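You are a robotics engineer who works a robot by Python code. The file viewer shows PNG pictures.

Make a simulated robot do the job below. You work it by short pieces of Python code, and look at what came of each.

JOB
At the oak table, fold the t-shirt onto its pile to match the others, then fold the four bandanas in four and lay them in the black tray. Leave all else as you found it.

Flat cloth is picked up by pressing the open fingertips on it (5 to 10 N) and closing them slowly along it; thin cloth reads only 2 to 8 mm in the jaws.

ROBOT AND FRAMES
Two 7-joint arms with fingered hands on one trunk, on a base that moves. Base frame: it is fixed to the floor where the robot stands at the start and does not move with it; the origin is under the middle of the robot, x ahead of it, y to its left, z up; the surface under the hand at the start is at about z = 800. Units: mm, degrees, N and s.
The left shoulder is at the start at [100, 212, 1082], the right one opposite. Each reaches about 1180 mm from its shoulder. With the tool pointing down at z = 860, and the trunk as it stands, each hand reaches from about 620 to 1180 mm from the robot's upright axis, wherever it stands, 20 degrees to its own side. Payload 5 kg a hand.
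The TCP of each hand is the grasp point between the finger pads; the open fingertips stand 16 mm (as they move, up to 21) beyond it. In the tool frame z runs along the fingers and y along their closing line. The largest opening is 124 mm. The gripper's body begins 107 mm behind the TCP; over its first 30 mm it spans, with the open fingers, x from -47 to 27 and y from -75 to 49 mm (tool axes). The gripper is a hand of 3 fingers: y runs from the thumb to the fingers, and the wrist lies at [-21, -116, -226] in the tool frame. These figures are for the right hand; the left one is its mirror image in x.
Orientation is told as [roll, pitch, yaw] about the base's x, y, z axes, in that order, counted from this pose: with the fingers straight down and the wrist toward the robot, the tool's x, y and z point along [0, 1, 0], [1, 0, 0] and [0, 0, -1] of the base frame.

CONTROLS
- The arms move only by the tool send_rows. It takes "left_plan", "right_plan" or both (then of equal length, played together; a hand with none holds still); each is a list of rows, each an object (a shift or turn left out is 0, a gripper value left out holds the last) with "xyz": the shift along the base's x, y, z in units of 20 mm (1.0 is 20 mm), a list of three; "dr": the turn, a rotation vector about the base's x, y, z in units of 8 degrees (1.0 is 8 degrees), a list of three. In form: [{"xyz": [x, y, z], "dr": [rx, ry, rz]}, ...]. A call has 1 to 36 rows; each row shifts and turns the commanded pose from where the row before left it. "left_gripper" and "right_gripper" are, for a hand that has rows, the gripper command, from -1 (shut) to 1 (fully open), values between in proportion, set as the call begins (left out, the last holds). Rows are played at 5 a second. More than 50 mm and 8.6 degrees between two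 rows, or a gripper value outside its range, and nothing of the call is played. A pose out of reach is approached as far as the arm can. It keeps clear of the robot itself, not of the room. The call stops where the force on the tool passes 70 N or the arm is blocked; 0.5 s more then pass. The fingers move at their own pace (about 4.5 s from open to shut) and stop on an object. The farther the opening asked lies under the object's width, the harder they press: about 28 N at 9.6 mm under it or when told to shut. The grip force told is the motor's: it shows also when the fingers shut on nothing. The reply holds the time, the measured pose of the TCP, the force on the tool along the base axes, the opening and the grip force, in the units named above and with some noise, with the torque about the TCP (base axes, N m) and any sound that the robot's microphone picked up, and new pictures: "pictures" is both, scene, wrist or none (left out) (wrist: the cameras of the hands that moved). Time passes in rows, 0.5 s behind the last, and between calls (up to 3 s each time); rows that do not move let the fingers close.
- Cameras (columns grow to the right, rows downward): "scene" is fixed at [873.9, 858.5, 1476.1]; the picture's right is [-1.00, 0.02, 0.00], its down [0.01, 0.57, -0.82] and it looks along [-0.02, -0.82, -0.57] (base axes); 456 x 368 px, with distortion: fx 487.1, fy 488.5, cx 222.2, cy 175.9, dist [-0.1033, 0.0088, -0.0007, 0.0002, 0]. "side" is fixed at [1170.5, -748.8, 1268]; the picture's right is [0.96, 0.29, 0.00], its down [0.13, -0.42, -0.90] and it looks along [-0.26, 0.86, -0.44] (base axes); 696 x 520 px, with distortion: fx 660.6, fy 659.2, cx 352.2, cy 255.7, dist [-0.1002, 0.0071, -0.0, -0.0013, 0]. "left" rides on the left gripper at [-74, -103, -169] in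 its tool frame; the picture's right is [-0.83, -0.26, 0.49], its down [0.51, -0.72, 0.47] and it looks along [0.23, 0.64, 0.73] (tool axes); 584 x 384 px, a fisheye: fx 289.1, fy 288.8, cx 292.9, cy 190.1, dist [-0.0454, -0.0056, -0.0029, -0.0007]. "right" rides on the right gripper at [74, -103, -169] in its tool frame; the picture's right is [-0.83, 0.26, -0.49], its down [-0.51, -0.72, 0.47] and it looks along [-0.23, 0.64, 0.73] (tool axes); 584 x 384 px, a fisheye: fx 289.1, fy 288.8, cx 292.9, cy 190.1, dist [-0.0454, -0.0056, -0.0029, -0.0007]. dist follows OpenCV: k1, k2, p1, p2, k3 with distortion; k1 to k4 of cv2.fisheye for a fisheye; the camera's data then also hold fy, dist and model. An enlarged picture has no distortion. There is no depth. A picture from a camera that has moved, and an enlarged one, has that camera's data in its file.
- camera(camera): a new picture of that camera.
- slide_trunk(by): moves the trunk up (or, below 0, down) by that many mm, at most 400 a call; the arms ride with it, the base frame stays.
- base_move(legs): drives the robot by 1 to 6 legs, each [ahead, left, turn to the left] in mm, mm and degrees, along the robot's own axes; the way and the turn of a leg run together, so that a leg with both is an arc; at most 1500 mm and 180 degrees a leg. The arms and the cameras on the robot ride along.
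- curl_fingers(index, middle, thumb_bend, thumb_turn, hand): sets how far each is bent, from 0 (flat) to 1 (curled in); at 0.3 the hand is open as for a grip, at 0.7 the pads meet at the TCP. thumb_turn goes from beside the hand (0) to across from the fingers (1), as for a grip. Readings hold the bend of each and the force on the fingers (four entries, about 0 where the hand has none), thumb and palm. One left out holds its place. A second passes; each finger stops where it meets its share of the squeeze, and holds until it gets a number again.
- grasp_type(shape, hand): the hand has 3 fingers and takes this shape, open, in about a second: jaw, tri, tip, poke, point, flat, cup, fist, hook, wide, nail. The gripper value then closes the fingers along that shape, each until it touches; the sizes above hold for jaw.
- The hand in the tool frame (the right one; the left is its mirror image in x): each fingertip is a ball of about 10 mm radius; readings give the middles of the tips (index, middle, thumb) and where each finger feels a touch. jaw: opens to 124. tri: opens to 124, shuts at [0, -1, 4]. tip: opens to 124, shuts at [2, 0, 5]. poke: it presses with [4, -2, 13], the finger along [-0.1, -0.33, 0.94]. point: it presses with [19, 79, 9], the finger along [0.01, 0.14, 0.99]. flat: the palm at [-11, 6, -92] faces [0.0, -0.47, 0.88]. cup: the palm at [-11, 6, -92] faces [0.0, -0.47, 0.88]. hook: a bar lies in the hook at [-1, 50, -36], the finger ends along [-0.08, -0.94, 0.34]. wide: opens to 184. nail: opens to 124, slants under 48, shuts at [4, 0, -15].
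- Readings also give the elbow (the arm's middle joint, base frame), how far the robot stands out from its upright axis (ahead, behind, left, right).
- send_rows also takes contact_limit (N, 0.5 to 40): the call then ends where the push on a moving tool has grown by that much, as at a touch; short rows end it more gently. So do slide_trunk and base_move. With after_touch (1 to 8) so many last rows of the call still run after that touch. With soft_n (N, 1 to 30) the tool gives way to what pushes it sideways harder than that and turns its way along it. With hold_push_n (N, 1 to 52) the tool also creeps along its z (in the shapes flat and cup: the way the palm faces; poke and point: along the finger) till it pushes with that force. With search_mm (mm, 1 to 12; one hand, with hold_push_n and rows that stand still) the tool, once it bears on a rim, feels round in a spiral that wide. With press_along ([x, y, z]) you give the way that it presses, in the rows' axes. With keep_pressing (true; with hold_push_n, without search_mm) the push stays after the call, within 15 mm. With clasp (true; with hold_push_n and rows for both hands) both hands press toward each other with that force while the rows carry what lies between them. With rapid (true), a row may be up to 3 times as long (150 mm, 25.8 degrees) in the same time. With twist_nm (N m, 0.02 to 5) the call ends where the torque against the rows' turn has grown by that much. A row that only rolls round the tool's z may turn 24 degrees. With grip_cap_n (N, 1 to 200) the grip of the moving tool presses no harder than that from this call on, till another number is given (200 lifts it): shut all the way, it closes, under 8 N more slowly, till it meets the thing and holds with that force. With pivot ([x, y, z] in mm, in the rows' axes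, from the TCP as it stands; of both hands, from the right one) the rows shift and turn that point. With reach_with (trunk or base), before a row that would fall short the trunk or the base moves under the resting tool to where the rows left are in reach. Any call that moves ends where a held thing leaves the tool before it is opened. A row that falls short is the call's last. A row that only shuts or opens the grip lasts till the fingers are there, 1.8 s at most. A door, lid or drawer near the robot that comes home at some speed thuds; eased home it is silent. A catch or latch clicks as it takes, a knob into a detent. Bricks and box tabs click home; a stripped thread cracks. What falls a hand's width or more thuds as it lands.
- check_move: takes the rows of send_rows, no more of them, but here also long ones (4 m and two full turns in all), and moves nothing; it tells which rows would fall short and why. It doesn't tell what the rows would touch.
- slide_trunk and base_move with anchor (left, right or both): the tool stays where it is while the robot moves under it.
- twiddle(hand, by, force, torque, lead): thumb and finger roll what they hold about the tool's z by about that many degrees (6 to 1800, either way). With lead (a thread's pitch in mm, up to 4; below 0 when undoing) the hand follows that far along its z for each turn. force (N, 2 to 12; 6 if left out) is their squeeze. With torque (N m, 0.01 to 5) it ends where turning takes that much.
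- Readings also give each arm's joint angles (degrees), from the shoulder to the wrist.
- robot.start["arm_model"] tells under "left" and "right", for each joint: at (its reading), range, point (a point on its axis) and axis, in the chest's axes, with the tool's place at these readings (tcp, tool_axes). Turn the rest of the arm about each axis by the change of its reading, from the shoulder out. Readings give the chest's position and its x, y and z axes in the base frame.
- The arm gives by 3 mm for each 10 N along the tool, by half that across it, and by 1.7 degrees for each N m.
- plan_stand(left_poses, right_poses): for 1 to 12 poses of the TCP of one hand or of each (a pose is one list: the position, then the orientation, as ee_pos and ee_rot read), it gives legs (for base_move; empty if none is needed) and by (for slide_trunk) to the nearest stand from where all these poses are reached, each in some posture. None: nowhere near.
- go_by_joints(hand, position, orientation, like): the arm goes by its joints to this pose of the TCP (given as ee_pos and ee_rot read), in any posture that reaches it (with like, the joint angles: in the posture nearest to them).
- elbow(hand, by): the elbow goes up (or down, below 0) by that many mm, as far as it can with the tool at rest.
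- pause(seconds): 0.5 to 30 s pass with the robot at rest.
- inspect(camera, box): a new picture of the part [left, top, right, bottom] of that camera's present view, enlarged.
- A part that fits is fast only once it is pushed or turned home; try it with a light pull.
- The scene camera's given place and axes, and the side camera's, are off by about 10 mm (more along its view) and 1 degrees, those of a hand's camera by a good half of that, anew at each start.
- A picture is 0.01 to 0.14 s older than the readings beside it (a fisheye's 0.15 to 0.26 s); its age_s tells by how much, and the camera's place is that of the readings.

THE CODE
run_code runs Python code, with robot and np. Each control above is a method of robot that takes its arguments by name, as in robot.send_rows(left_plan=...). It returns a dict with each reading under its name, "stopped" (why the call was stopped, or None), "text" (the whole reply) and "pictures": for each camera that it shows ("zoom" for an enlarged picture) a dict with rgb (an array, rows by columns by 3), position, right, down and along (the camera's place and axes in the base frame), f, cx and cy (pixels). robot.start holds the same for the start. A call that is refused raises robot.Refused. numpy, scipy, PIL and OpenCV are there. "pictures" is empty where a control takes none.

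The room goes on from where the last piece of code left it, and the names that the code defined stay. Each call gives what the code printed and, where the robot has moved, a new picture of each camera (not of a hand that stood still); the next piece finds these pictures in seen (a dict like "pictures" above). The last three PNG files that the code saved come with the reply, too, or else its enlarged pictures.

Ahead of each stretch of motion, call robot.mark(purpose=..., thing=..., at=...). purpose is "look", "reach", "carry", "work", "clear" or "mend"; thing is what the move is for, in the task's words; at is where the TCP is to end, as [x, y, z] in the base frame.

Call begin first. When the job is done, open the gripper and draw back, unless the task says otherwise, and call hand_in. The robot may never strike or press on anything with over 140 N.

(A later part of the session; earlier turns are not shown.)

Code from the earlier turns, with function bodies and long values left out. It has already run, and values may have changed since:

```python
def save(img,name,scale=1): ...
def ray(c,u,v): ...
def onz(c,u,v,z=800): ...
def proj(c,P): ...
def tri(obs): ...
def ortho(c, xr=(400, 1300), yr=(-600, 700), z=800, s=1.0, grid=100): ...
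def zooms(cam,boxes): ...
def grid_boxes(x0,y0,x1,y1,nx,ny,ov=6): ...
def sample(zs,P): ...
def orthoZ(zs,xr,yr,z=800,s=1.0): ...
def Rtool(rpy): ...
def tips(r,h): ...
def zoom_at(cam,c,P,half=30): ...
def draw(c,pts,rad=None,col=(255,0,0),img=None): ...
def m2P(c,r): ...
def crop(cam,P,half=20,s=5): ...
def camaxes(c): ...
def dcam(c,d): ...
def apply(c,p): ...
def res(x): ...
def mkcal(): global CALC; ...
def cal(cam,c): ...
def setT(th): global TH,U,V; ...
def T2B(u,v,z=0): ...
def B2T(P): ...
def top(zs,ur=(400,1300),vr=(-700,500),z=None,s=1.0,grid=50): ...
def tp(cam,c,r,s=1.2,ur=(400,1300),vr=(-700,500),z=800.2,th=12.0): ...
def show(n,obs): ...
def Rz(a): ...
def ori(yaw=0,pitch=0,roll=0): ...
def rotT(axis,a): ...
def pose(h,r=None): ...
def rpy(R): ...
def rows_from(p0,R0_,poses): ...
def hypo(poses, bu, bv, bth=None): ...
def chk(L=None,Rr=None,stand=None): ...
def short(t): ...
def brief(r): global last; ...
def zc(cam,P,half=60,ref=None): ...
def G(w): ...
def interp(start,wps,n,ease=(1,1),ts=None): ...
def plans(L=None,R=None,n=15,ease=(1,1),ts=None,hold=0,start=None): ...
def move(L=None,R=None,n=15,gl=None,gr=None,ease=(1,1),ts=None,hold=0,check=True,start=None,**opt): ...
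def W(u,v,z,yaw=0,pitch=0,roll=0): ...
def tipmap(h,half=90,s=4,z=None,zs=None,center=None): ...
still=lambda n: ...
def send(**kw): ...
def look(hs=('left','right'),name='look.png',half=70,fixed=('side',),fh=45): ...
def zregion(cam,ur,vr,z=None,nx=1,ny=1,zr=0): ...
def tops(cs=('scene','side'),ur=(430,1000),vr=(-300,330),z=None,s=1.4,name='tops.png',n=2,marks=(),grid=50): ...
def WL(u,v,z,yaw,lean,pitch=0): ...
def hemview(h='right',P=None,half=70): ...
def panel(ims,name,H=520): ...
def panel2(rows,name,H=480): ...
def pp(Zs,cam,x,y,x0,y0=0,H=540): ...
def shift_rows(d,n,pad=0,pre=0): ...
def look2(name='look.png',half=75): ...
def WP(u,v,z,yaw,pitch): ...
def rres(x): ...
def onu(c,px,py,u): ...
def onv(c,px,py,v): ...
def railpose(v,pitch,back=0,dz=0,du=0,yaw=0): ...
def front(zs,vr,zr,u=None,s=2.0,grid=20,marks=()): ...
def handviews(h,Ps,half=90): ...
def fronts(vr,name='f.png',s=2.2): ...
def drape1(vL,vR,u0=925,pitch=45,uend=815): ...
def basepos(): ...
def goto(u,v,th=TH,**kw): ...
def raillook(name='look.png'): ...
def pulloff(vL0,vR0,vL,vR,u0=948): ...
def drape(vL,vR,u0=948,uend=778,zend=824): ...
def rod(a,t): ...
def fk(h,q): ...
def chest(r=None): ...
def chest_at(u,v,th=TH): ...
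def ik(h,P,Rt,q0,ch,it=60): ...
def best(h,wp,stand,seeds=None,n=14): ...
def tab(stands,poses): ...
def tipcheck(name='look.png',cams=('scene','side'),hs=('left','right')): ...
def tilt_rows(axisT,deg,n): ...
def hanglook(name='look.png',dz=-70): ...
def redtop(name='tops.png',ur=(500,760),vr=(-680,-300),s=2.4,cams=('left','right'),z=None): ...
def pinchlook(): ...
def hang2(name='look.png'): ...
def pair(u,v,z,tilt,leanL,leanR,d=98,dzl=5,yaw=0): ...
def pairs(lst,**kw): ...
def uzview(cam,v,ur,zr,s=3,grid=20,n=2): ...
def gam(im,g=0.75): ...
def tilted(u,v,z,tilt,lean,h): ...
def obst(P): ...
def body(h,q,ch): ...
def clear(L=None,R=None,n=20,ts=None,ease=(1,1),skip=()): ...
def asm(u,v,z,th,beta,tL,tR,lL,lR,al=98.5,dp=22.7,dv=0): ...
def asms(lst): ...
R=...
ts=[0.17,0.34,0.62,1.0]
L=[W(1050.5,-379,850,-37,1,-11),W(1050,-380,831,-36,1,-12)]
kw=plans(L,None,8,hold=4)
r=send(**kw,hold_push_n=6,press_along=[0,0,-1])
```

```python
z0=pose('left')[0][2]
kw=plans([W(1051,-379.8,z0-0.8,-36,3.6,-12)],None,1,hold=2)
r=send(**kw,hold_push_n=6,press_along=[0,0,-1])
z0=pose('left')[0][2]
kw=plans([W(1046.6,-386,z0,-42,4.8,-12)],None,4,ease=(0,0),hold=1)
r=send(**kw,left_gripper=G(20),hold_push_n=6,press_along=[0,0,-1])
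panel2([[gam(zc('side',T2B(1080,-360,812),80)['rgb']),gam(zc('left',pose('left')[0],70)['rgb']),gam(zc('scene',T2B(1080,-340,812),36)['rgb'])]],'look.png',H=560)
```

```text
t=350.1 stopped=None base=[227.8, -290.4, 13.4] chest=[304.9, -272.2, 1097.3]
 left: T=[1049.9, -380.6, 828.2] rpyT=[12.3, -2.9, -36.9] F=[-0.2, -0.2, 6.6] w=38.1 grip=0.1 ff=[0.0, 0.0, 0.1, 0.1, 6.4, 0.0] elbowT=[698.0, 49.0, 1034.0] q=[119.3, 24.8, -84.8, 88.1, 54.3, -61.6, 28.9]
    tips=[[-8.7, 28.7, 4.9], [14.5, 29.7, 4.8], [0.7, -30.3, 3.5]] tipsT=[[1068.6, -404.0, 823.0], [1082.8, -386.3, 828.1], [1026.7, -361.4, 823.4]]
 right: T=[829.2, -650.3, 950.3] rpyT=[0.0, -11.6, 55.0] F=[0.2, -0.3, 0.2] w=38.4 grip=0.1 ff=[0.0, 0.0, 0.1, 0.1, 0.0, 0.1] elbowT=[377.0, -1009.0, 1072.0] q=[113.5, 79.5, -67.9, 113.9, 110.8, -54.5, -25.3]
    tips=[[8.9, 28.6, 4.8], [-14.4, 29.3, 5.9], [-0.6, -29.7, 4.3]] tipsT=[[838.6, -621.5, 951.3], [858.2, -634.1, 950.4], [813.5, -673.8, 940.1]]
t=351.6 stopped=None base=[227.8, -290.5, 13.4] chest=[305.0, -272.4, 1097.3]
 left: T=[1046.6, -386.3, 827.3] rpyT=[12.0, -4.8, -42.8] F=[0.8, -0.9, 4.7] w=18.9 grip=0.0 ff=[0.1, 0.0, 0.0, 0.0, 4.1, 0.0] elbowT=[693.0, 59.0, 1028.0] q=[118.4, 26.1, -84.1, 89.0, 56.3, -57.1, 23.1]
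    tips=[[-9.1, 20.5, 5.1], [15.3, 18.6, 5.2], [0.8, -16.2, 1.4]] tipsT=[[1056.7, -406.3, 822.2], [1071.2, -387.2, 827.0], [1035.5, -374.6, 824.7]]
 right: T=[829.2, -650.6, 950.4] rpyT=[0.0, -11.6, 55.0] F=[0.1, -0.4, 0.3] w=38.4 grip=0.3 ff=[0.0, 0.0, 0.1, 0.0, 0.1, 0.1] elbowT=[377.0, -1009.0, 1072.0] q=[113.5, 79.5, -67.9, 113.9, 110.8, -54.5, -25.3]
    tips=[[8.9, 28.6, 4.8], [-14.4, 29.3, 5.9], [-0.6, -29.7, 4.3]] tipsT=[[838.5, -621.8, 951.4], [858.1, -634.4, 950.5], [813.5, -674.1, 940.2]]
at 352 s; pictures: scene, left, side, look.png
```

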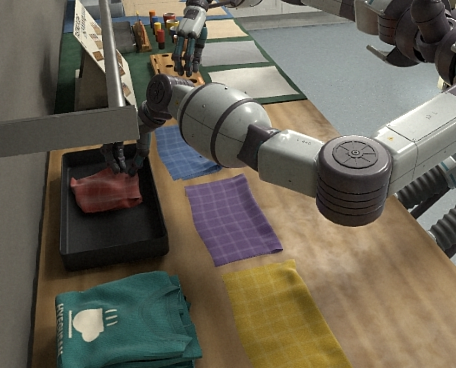

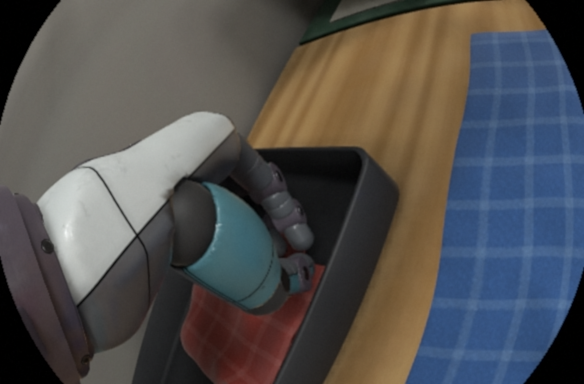

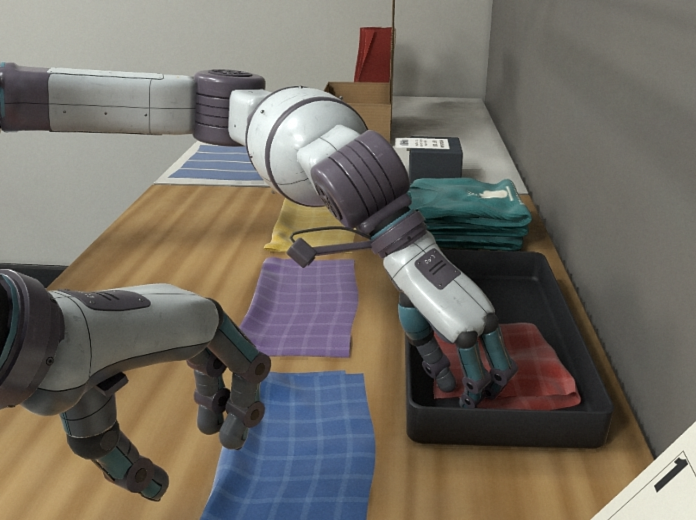

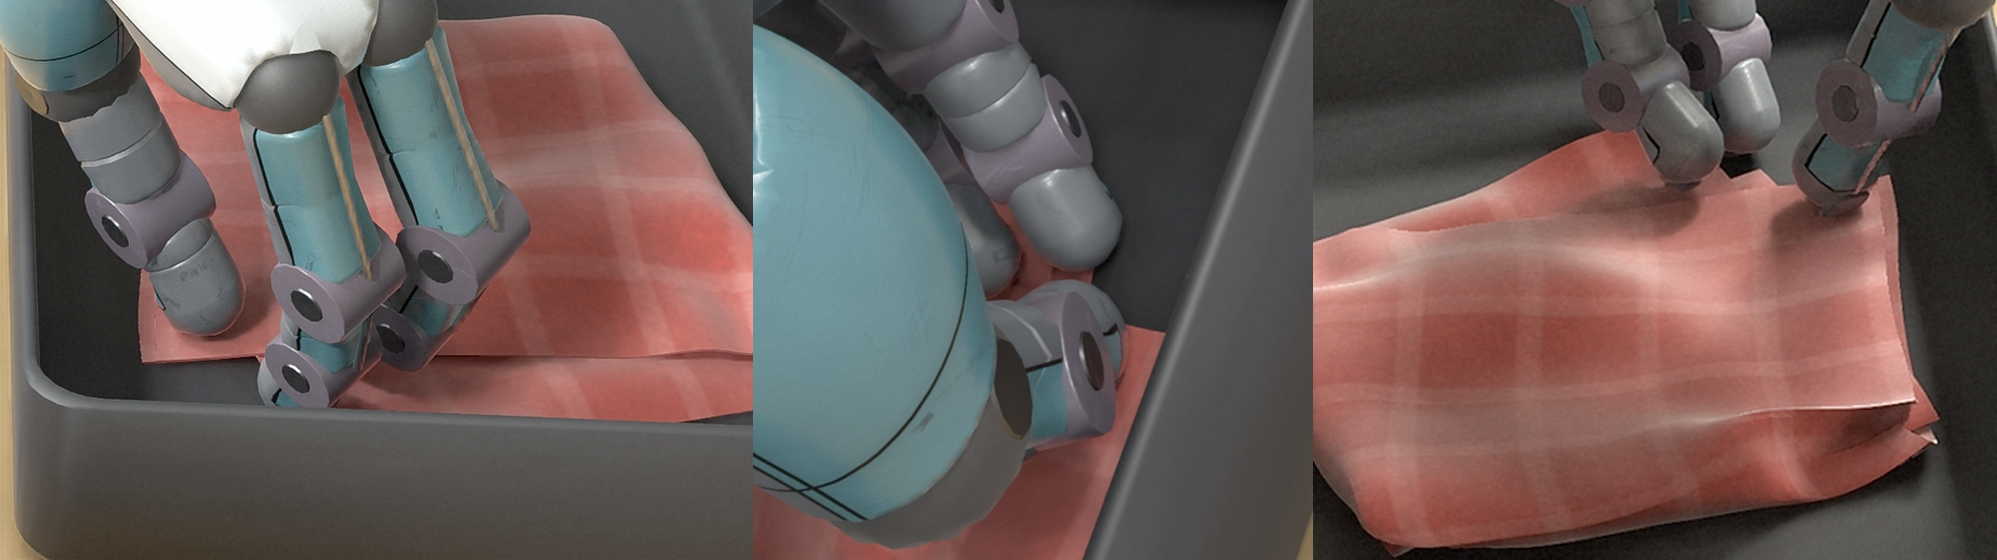

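```python
redtop(ur=(980,1210),vr=(-470,-210),s=3,cams=('scene','side'),z=808)
```

```text
at 352 s; pictures: tops.png
```

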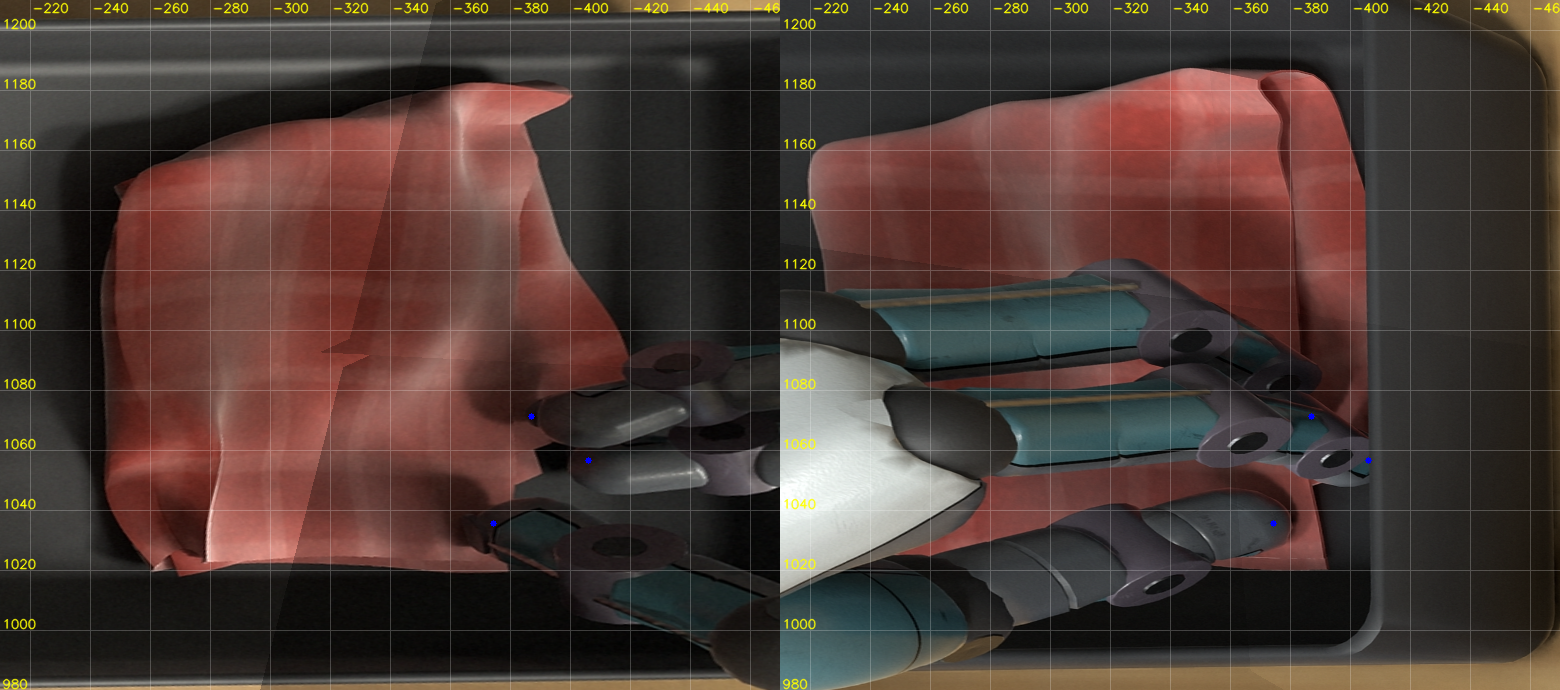

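```python
z0=pose('left')[0][2]
kw=plans([W(1051,-381,z0+1.5,-35,5.5,-12)],None,5,ease=(0,0),hold=1)
r=send(**kw,left_gripper=G(42),hold_push_n=5,press_along=[0,0,-1])
panel2([[gam(zc('side',T2B(1080,-360,812),80)['rgb']),gam(zc('left',pose('left')[0],70)['rgb']),gam(zc('scene',T2B(1080,-340,812),36)['rgb'])]],'look.png',H=560)
```

```text
t=353.3 stopped=None base=[227.8, -290.5, 13.4] chest=[305.2, -272.4, 1097.3]
 left: T=[1051.0, -380.9, 829.0] rpyT=[12.0, -5.3, -36.3] F=[0.9, -0.5, 4.6] w=38.1 grip=0.2 ff=[0.0, 0.1, 0.0, 0.1, 4.0, 0.0] elbowT=[694.0, 56.0, 1026.0] q=[118.1, 25.6, -83.8, 89.5, 51.6, -60.5, 30.8]
    tips=[[-8.5, 28.8, 4.7], [16.0, 29.9, 5.3], [1.0, -30.1, 2.8]] tipsT=[[1070.2, -404.2, 825.3], [1085.0, -385.2, 829.9], [1027.9, -362.1, 823.7]]
 right: T=[829.4, -650.6, 950.3] rpyT=[0.0, -11.6, 55.0] F=[0.1, -0.4, 0.2] w=38.4 grip=0.0 ff=[0.0, 0.0, 0.0, 0.0, 0.0, 0.0] elbowT=[377.0, -1009.0, 1072.0] q=[113.5, 79.5, -67.9, 113.9, 110.8, -54.5, -25.3]
    tips=[[8.9, 28.6, 4.8], [-14.4, 29.3, 5.9], [-0.6, -29.7, 4.3]] tipsT=[[838.7, -621.7, 951.3], [858.3, -634.4, 950.4], [813.7, -674.0, 940.1]]
at 354 s; pictures: scene, left, side, look.png
```

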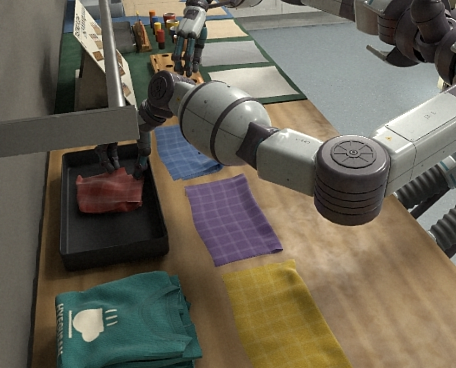

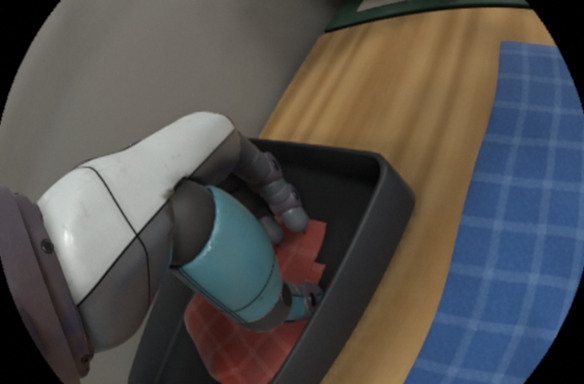

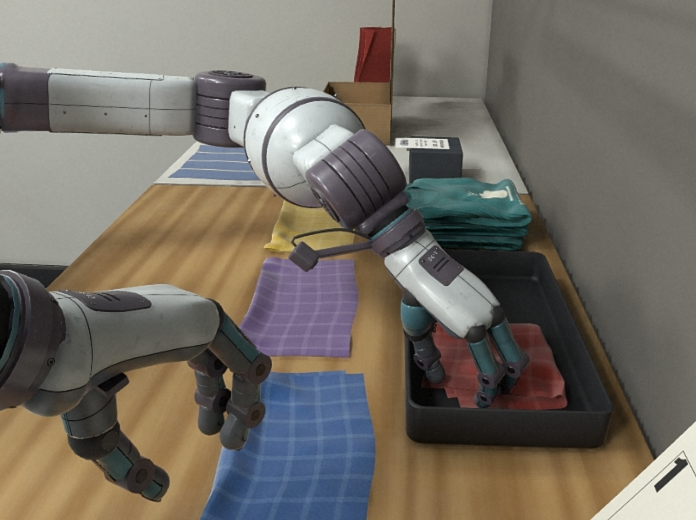

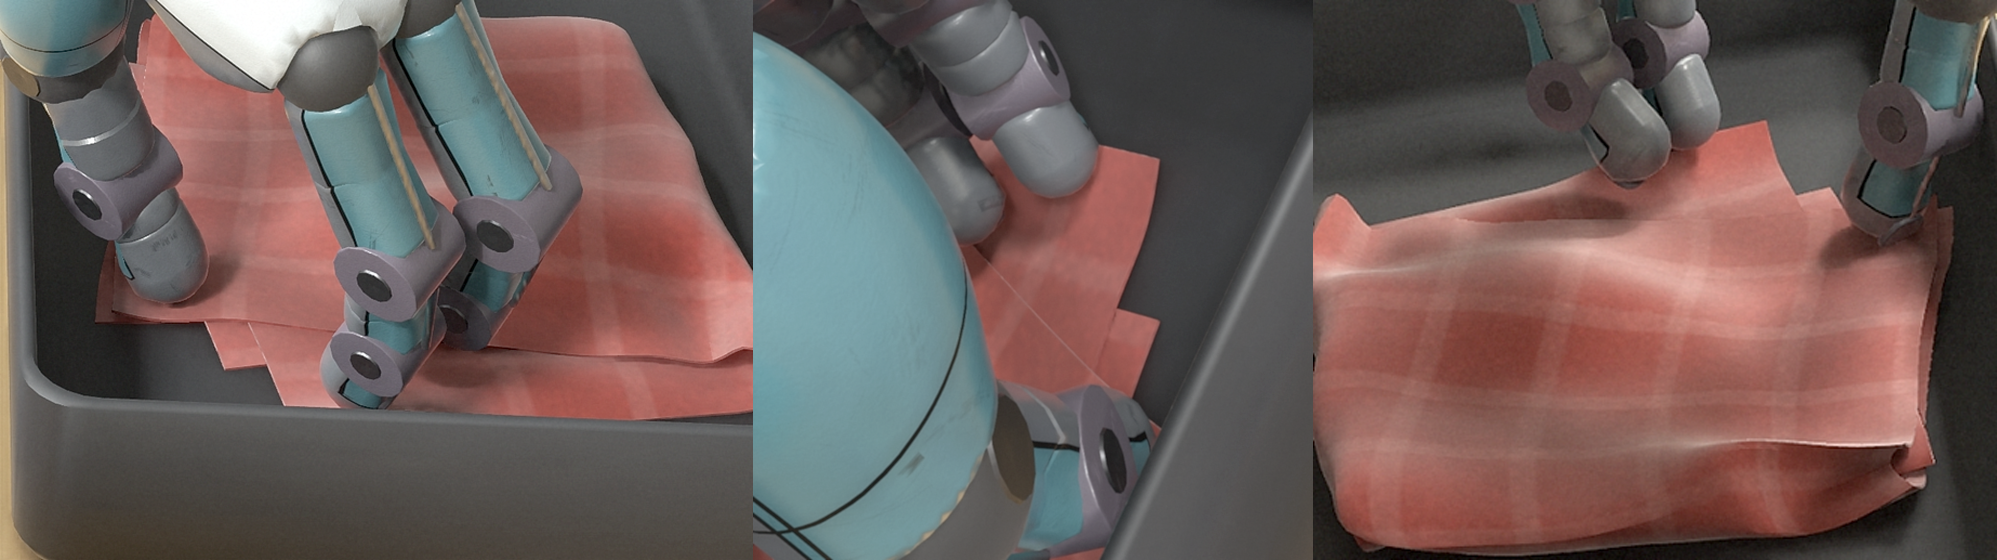

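```python
z0=pose('left')[0][2]
kw=plans([W(1050,-379.5,z0-1.5,-36,1.8,-12)],None,2,hold=4)
r=send(**kw,hold_push_n=15,press_along=[0,0,-1])
print(r['left_torque'],[l for l in r['text'].split('\n') if 'touch' in l])
```

```text
t=355.1 stopped=None base=[227.8, -290.4, 13.4] chest=[304.3, -272.1, 1097.1]
 left: T=[1049.2, -379.4, 827.4] rpyT=[11.9, -1.8, -36.5] F=[-0.5, 1.1, 14.6] w=43.4 grip=0.1 ff=[5.4, 0.1, 0.0, 0.1, 9.1, 0.0] elbowT=[698.0, 46.0, 1031.0] q=[118.8, 24.4, -83.9, 87.4, 55.1, -62.8, 28.0]
    tips=[[-8.0, 30.7, 5.1], [16.0, 29.9, 5.3], [1.0, -32.9, 2.3]] tipsT=[[1070.0, -403.2, 821.7], [1083.2, -383.8, 826.5], [1023.7, -358.7, 824.3]]
 right: T=[828.4, -650.1, 950.8] rpyT=[0.0, -11.6, 55.0] F=[0.2, -0.3, 0.3] w=38.4 grip=0.2 ff=[0.0, 0.0, 0.2, 0.1, 0.0, 0.0] elbowT=[377.0, -1009.0, 1072.0] q=[113.5, 79.5, -67.9, 113.9, 110.8, -54.5, -25.3]
    tips=[[8.9, 28.6, 4.8], [-14.4, 29.3, 5.9], [-0.6, -29.7, 4.3]] tipsT=[[837.7, -621.3, 951.8], [857.3, -633.9, 950.9], [812.7, -673.6, 940.6]]
[0.02, 0.08, -0.12] ['left_touch: [[-13.5, 32.0, 15.2], -, [-4.0, -38.0, 16.3]]']
at 355 s; pictures: scene, left, side
```

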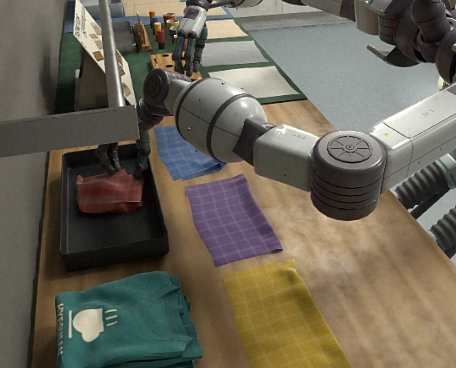

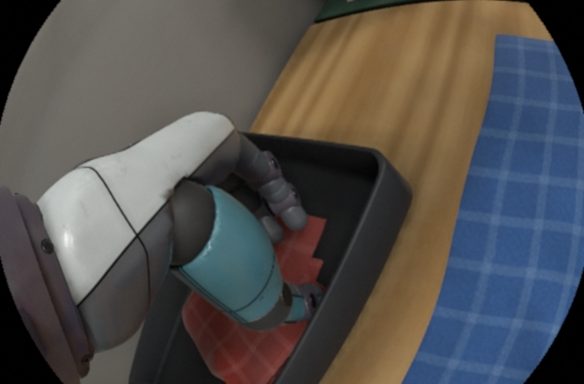

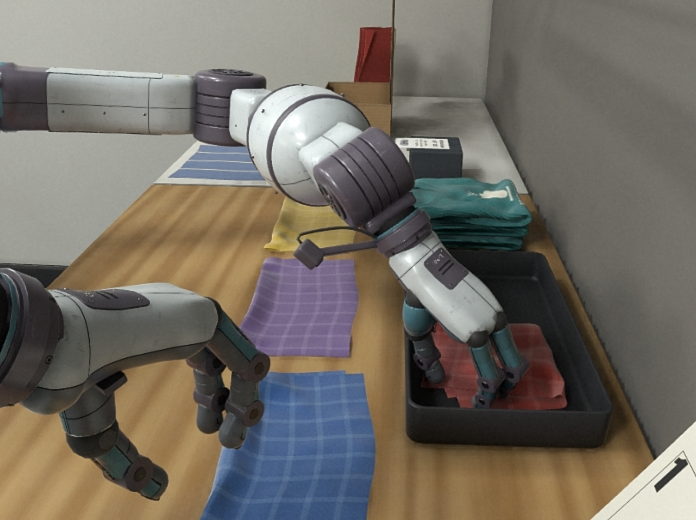

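```python
z0=pose('left')[0][2]
kw=plans([W(1046,-385,z0,-42,2.2,-12)],None,5,ease=(0,0),hold=1)
r=send(**kw,left_gripper=G(21),hold_push_n=15,press_along=[0,0,-1])
print(r['left_torque'],[l for l in r['text'].split('\n') if 'touch' in l])
panel2([[gam(zc('side',T2B(1080,-360,812),80)['rgb']),gam(zc('left',pose('left')[0],70)['rgb']),gam(zc('scene',T2B(1080,-340,812),36)['rgb'])]],'look.png',H=560)
```

```text
t=356.8 stopped=None base=[227.8, -290.4, 13.4] chest=[304.6, -272.1, 1097.1]
 left: T=[1046.9, -384.8, 825.3] rpyT=[12.3, -2.8, -42.3] F=[0.5, 0.8, 14.5] w=17.1 grip=0.7 ff=[9.4, 0.0, 0.0, 0.1, 5.1, 0.0] elbowT=[695.0, 52.0, 1027.0] q=[118.2, 25.2, -83.5, 87.8, 57.0, -59.3, 22.1]
    tips=[[-8.3, 12.5, 2.1], [14.4, 16.7, 3.9], [-1.7, -11.1, 1.7]] tipsT=[[1051.1, -399.0, 822.1], [1069.3, -385.1, 825.4], [1037.9, -378.4, 822.7]]
 right: T=[828.6, -650.2, 950.9] rpyT=[0.0, -11.6, 55.0] F=[0.2, -0.5, 0.3] w=38.4 grip=0.0 ff=[0.0, 0.1, 0.0, 0.0, 0.0, 0.0] elbowT=[377.0, -1009.0, 1072.0] q=[113.5, 79.5, -67.9, 113.9, 110.8, -54.5, -25.3]
    tips=[[8.9, 28.6, 4.8], [-14.4, 29.3, 5.9], [-0.6, -29.7, 4.3]] tipsT=[[837.9, -621.3, 951.9], [857.5, -634.0, 951.0], [812.9, -673.7, 940.7]]
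[-0.09, 0.01, 0.0] ['left_touch: [[-12.8, 10.2, 13.1], -, [-5.8, -13.3, 14.2]]']
at 357 s; pictures: scene, left, side, look.png
```

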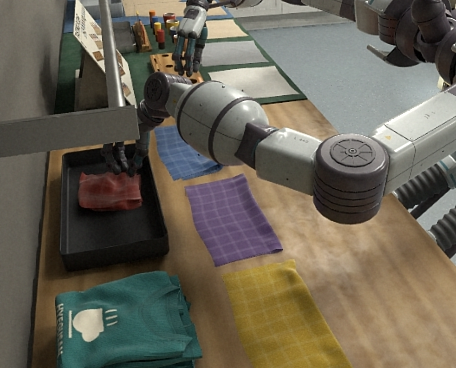

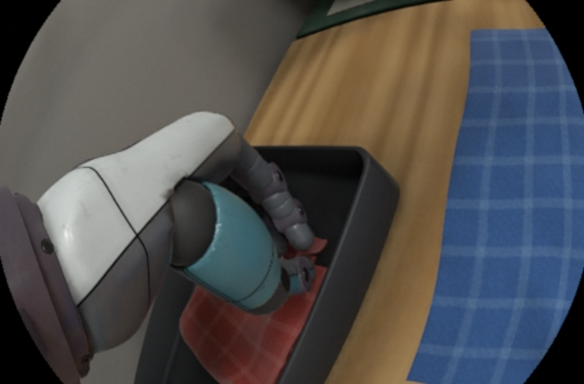

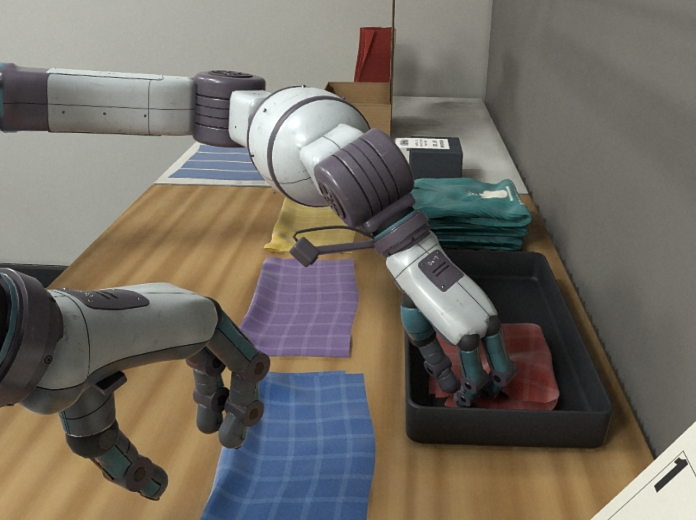

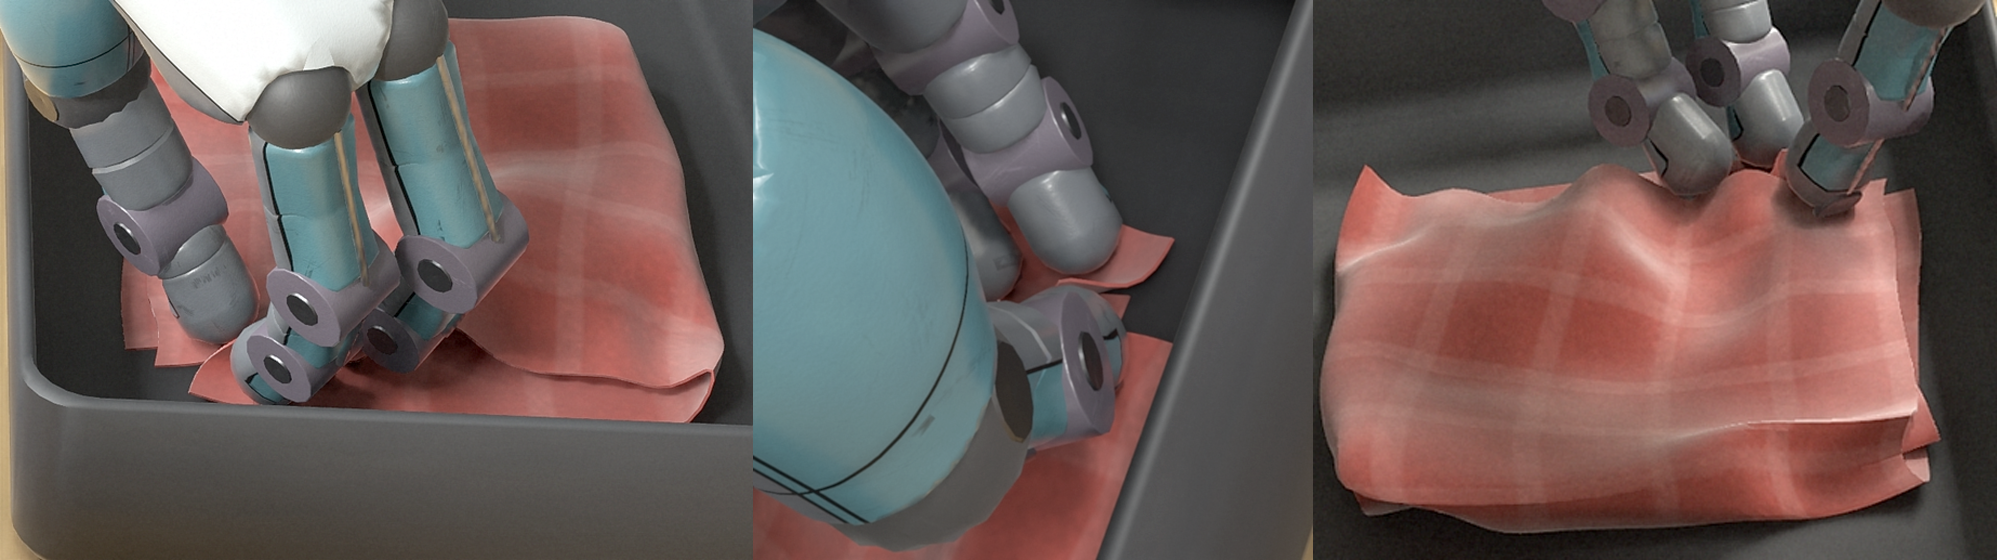

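```python
robot.mark(purpose='clear',thing='red bandana',at=[float(a) for a in T2B(1010,-290,930)])
L=[W(1046.5,-384.5,860,-42,3,-12),W(1035,-350,915,-48,6,-10),W(990,-250,945,-58,8,-10)]
r=move(L=L,n=11,ts=[0.35,0.68,1.0])
redtop(ur=(980,1210),vr=(-470,-200),s=2.6,cams=('left','side','scene'),z=809)
panel2([[gam(zc('side',T2B(1095,-330,812),90)['rgb']),gam(zc('left',T2B(1085,-330,812),75)['rgb'])]],'look.png',H=560)
```

```text
>> ["left joints allow a turn about the tool's z of: [130.0, -170.0]", 'stopped in row 5 (left hand): the held thing left the tool; the commanded pose is now the measured one']
t=358.5 stopped=stopped in row 5 (left hand): the held thing left the tool; the commanded pose is now the measured one base=[227.7, -290.5, 13.4] chest=[305.5, -271.8, 1097.3]
 left: T=[1045.4, -381.6, 859.1] rpyT=[11.3, -2.8, -43.7] F=[-0.3, 0.7, -0.3] w=22.0 grip=0.1 ff=[0.1, 0.0, 0.0, 0.0, 0.0, 0.0] elbowT=[695.0, 57.0, 1040.0] q=[119.7, 25.8, -81.4, 88.1, 60.8, -60.9, 19.0]
    tips=[[-8.6, 20.1, 3.3], [15.9, 20.3, 5.1], [0.2, -22.0, 3.2]] tipsT=[[1054.7, -401.3, 855.2], [1071.6, -383.7, 858.2], [1030.2, -365.9, 854.9]]
 right: T=[829.6, -650.1, 950.3] rpyT=[0.0, -11.6, 55.0] F=[-0.2, -0.3, 0.4] w=38.4 grip=0.1 ff=[0.0, 0.0, 0.0, 0.0, 0.0, 0.1] elbowT=[377.0, -1009.0, 1072.0] q=[113.5, 79.5, -67.9, 113.9, 110.8, -54.5, -25.3]
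    tips=[[8.9, 28.6, 4.8], [-14.4, 29.3, 5.9], [-0.6, -29.7, 4.3]] tipsT=[[838.9, -621.3, 951.3], [858.5, -633.9, 950.4], [813.9, -673.6, 940.1]]
at 358 s; pictures: scene, left, side, look.png
```

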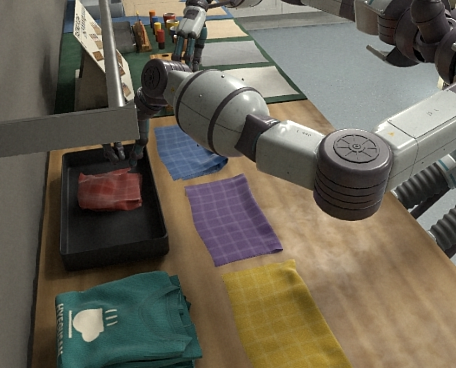

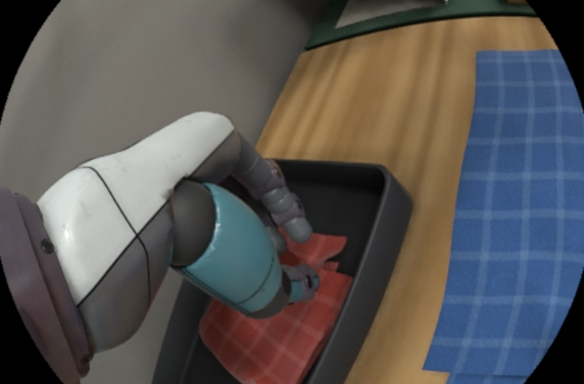

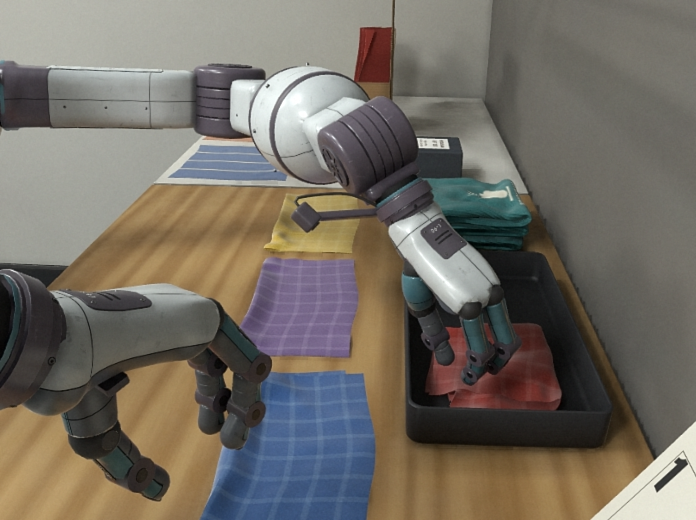

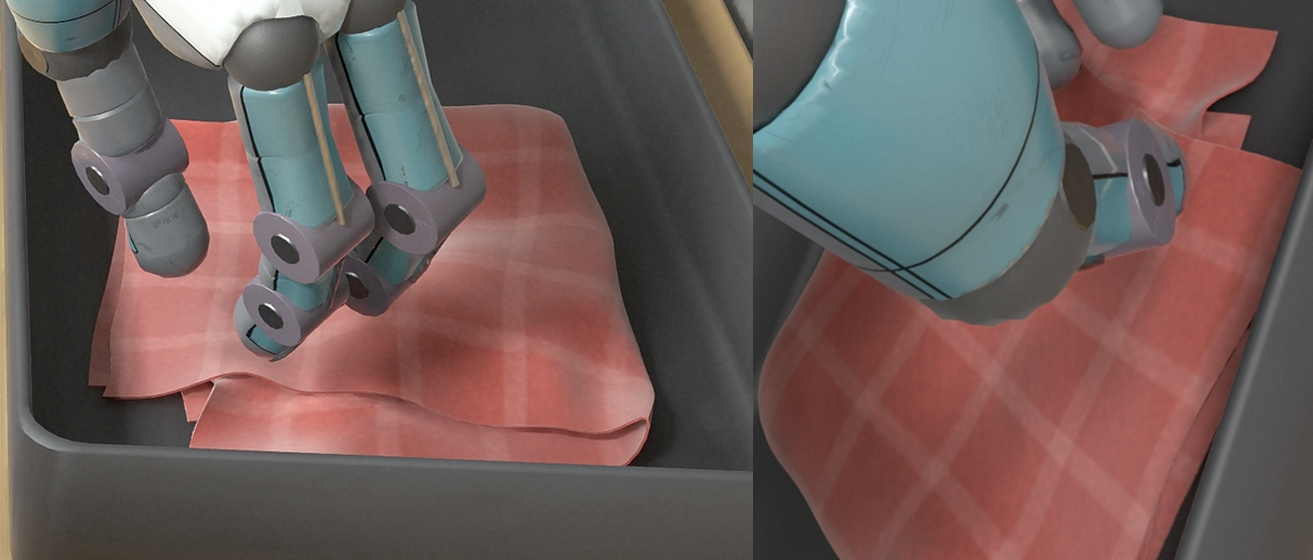

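View /workdir/runs/start0/tops.png

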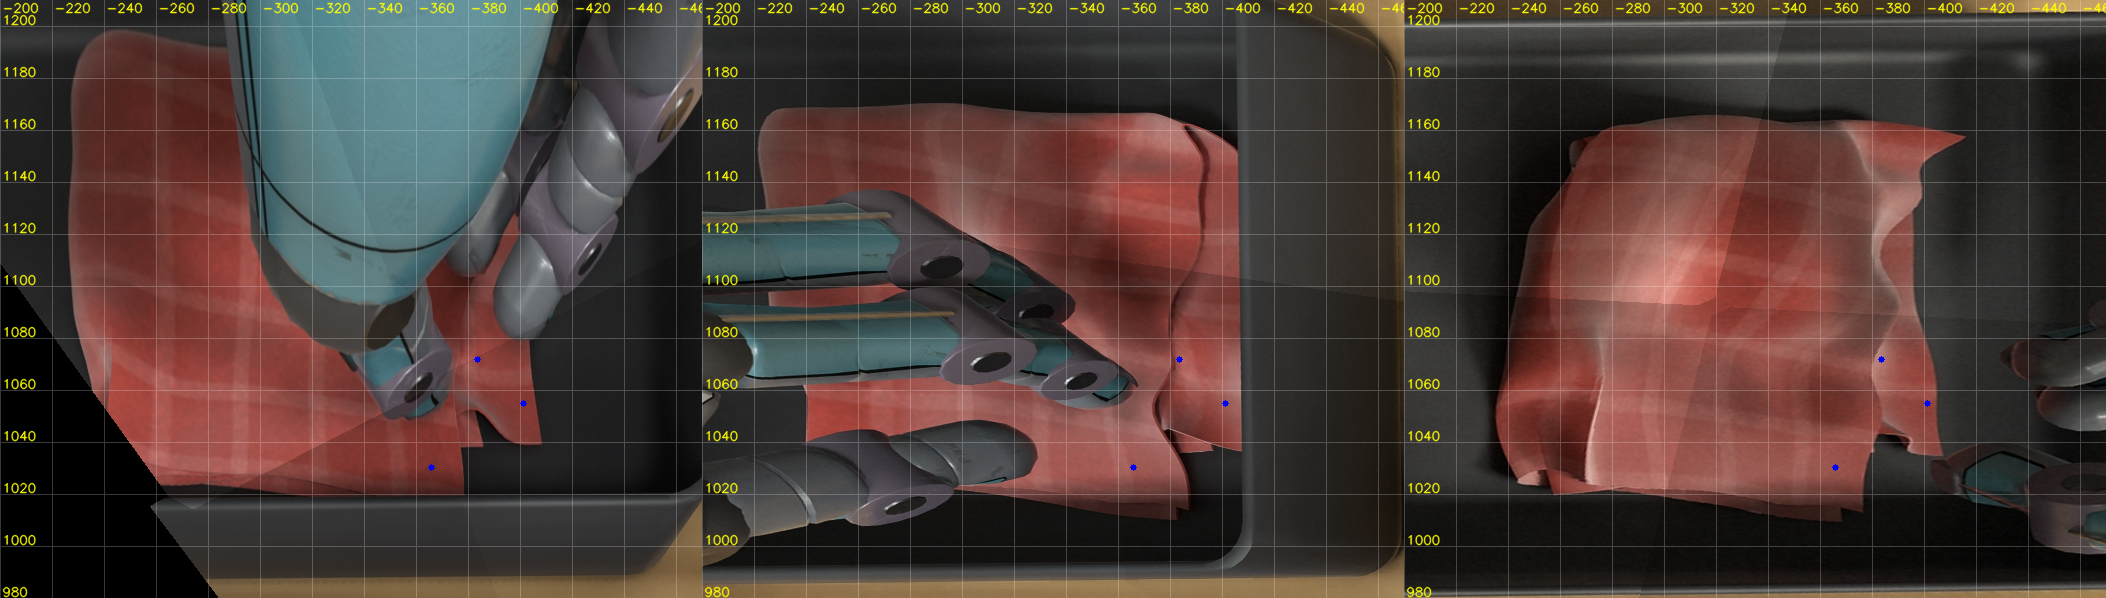

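```python
L=[W(1040,-368,915,-50,6,-8),tilted(985,-320,965,-15,10,'left')]
R=[tilted(824,-560,915,8,-4,'right'),tilted(822,-492,875,12,0,'right'),tilted(822,-486,850,12,0,'right')]
R[0]=(R[0][0],rotT((0,0,1),-14)@R[0][1])
clear(L,R,n=16)
robot.mark(purpose='reach',thing='blue bandana',at=[float(a) for a in R[-1][0]])
r=move(L=L,R=R,n=17,gl=48,gr=48)
if r:
    redtop(ur=(760,990),vr=(-660,-310),s=1.9,cams=('right','left','scene'),z=804)
    panel2([[gam(zc('side',T2B(1095,-330,812),90)['rgb']),gam(zc('scene',T2B(1085,-330,812),40)['rgb'])]],'look.png',H=520)
```

```text
left err 0.0 margin 30 {'rail': (75, 'wrist', 11), 'table': (64, 'fing', 0), 'tray': (31, 'thumb', 0)} q [118.0, 25.0, -64.0, 66.0, 118.0, -85.0, -42.0]
right err 0.0 margin 27 {'table': (48, 'fing', 15)} q [112.0, 60.0, -74.0, 117.0, 99.0, -60.0, -42.0]
>> ["left joints allow a turn about the tool's z of: [50.0, -210.0]", "right joints allow a turn about the tool's z of: [170.0, -160.0]"]
t=362.4 stopped=None base=[227.8, -290.5, 13.4] chest=[305.8, -272.0, 1096.9]
 left: T=[984.6, -320.0, 965.3] rpyT=[-15.3, -9.6, -87.4] F=[-0.2, -0.3, 0.0] w=48.0 grip=0.1 ff=[0.0, 0.0, 0.1, 0.1, 0.0, 0.0] elbowT=[695.0, 56.0, 1034.0] q=[117.6, 25.3, -63.5, 66.3, 117.1, -85.4, -41.9]
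    tips=[[-8.0, 32.5, 3.5], [16.0, 33.7, 5.6], [0.1, -33.9, 3.7]] tipsT=[[977.4, -352.6, 969.5], [1000.1, -354.2, 961.4], [982.2, -287.2, 956.1]]
 right: T=[822.3, -485.7, 849.5] rpyT=[-12.0, 0.1, 90.0] F=[0.1, -0.3, 0.3] w=47.4 grip=0.0 ff=[0.0, 0.0, 0.1, 0.0, 0.0, 0.1] elbowT=[518.0, -942.0, 1025.0] q=[111.1, 60.2, -72.9, 116.7, 98.8, -60.6, -41.6]
    tips=[[8.5, 33.8, 5.1], [-15.2, 33.9, 4.8], [-0.2, -35.1, 4.3]] tipsT=[[815.1, -452.0, 842.7], [838.2, -451.8, 847.9], [823.4, -520.8, 845.4]]
at 362 s; pictures: scene, right, left, side, tops.png, look.png
```

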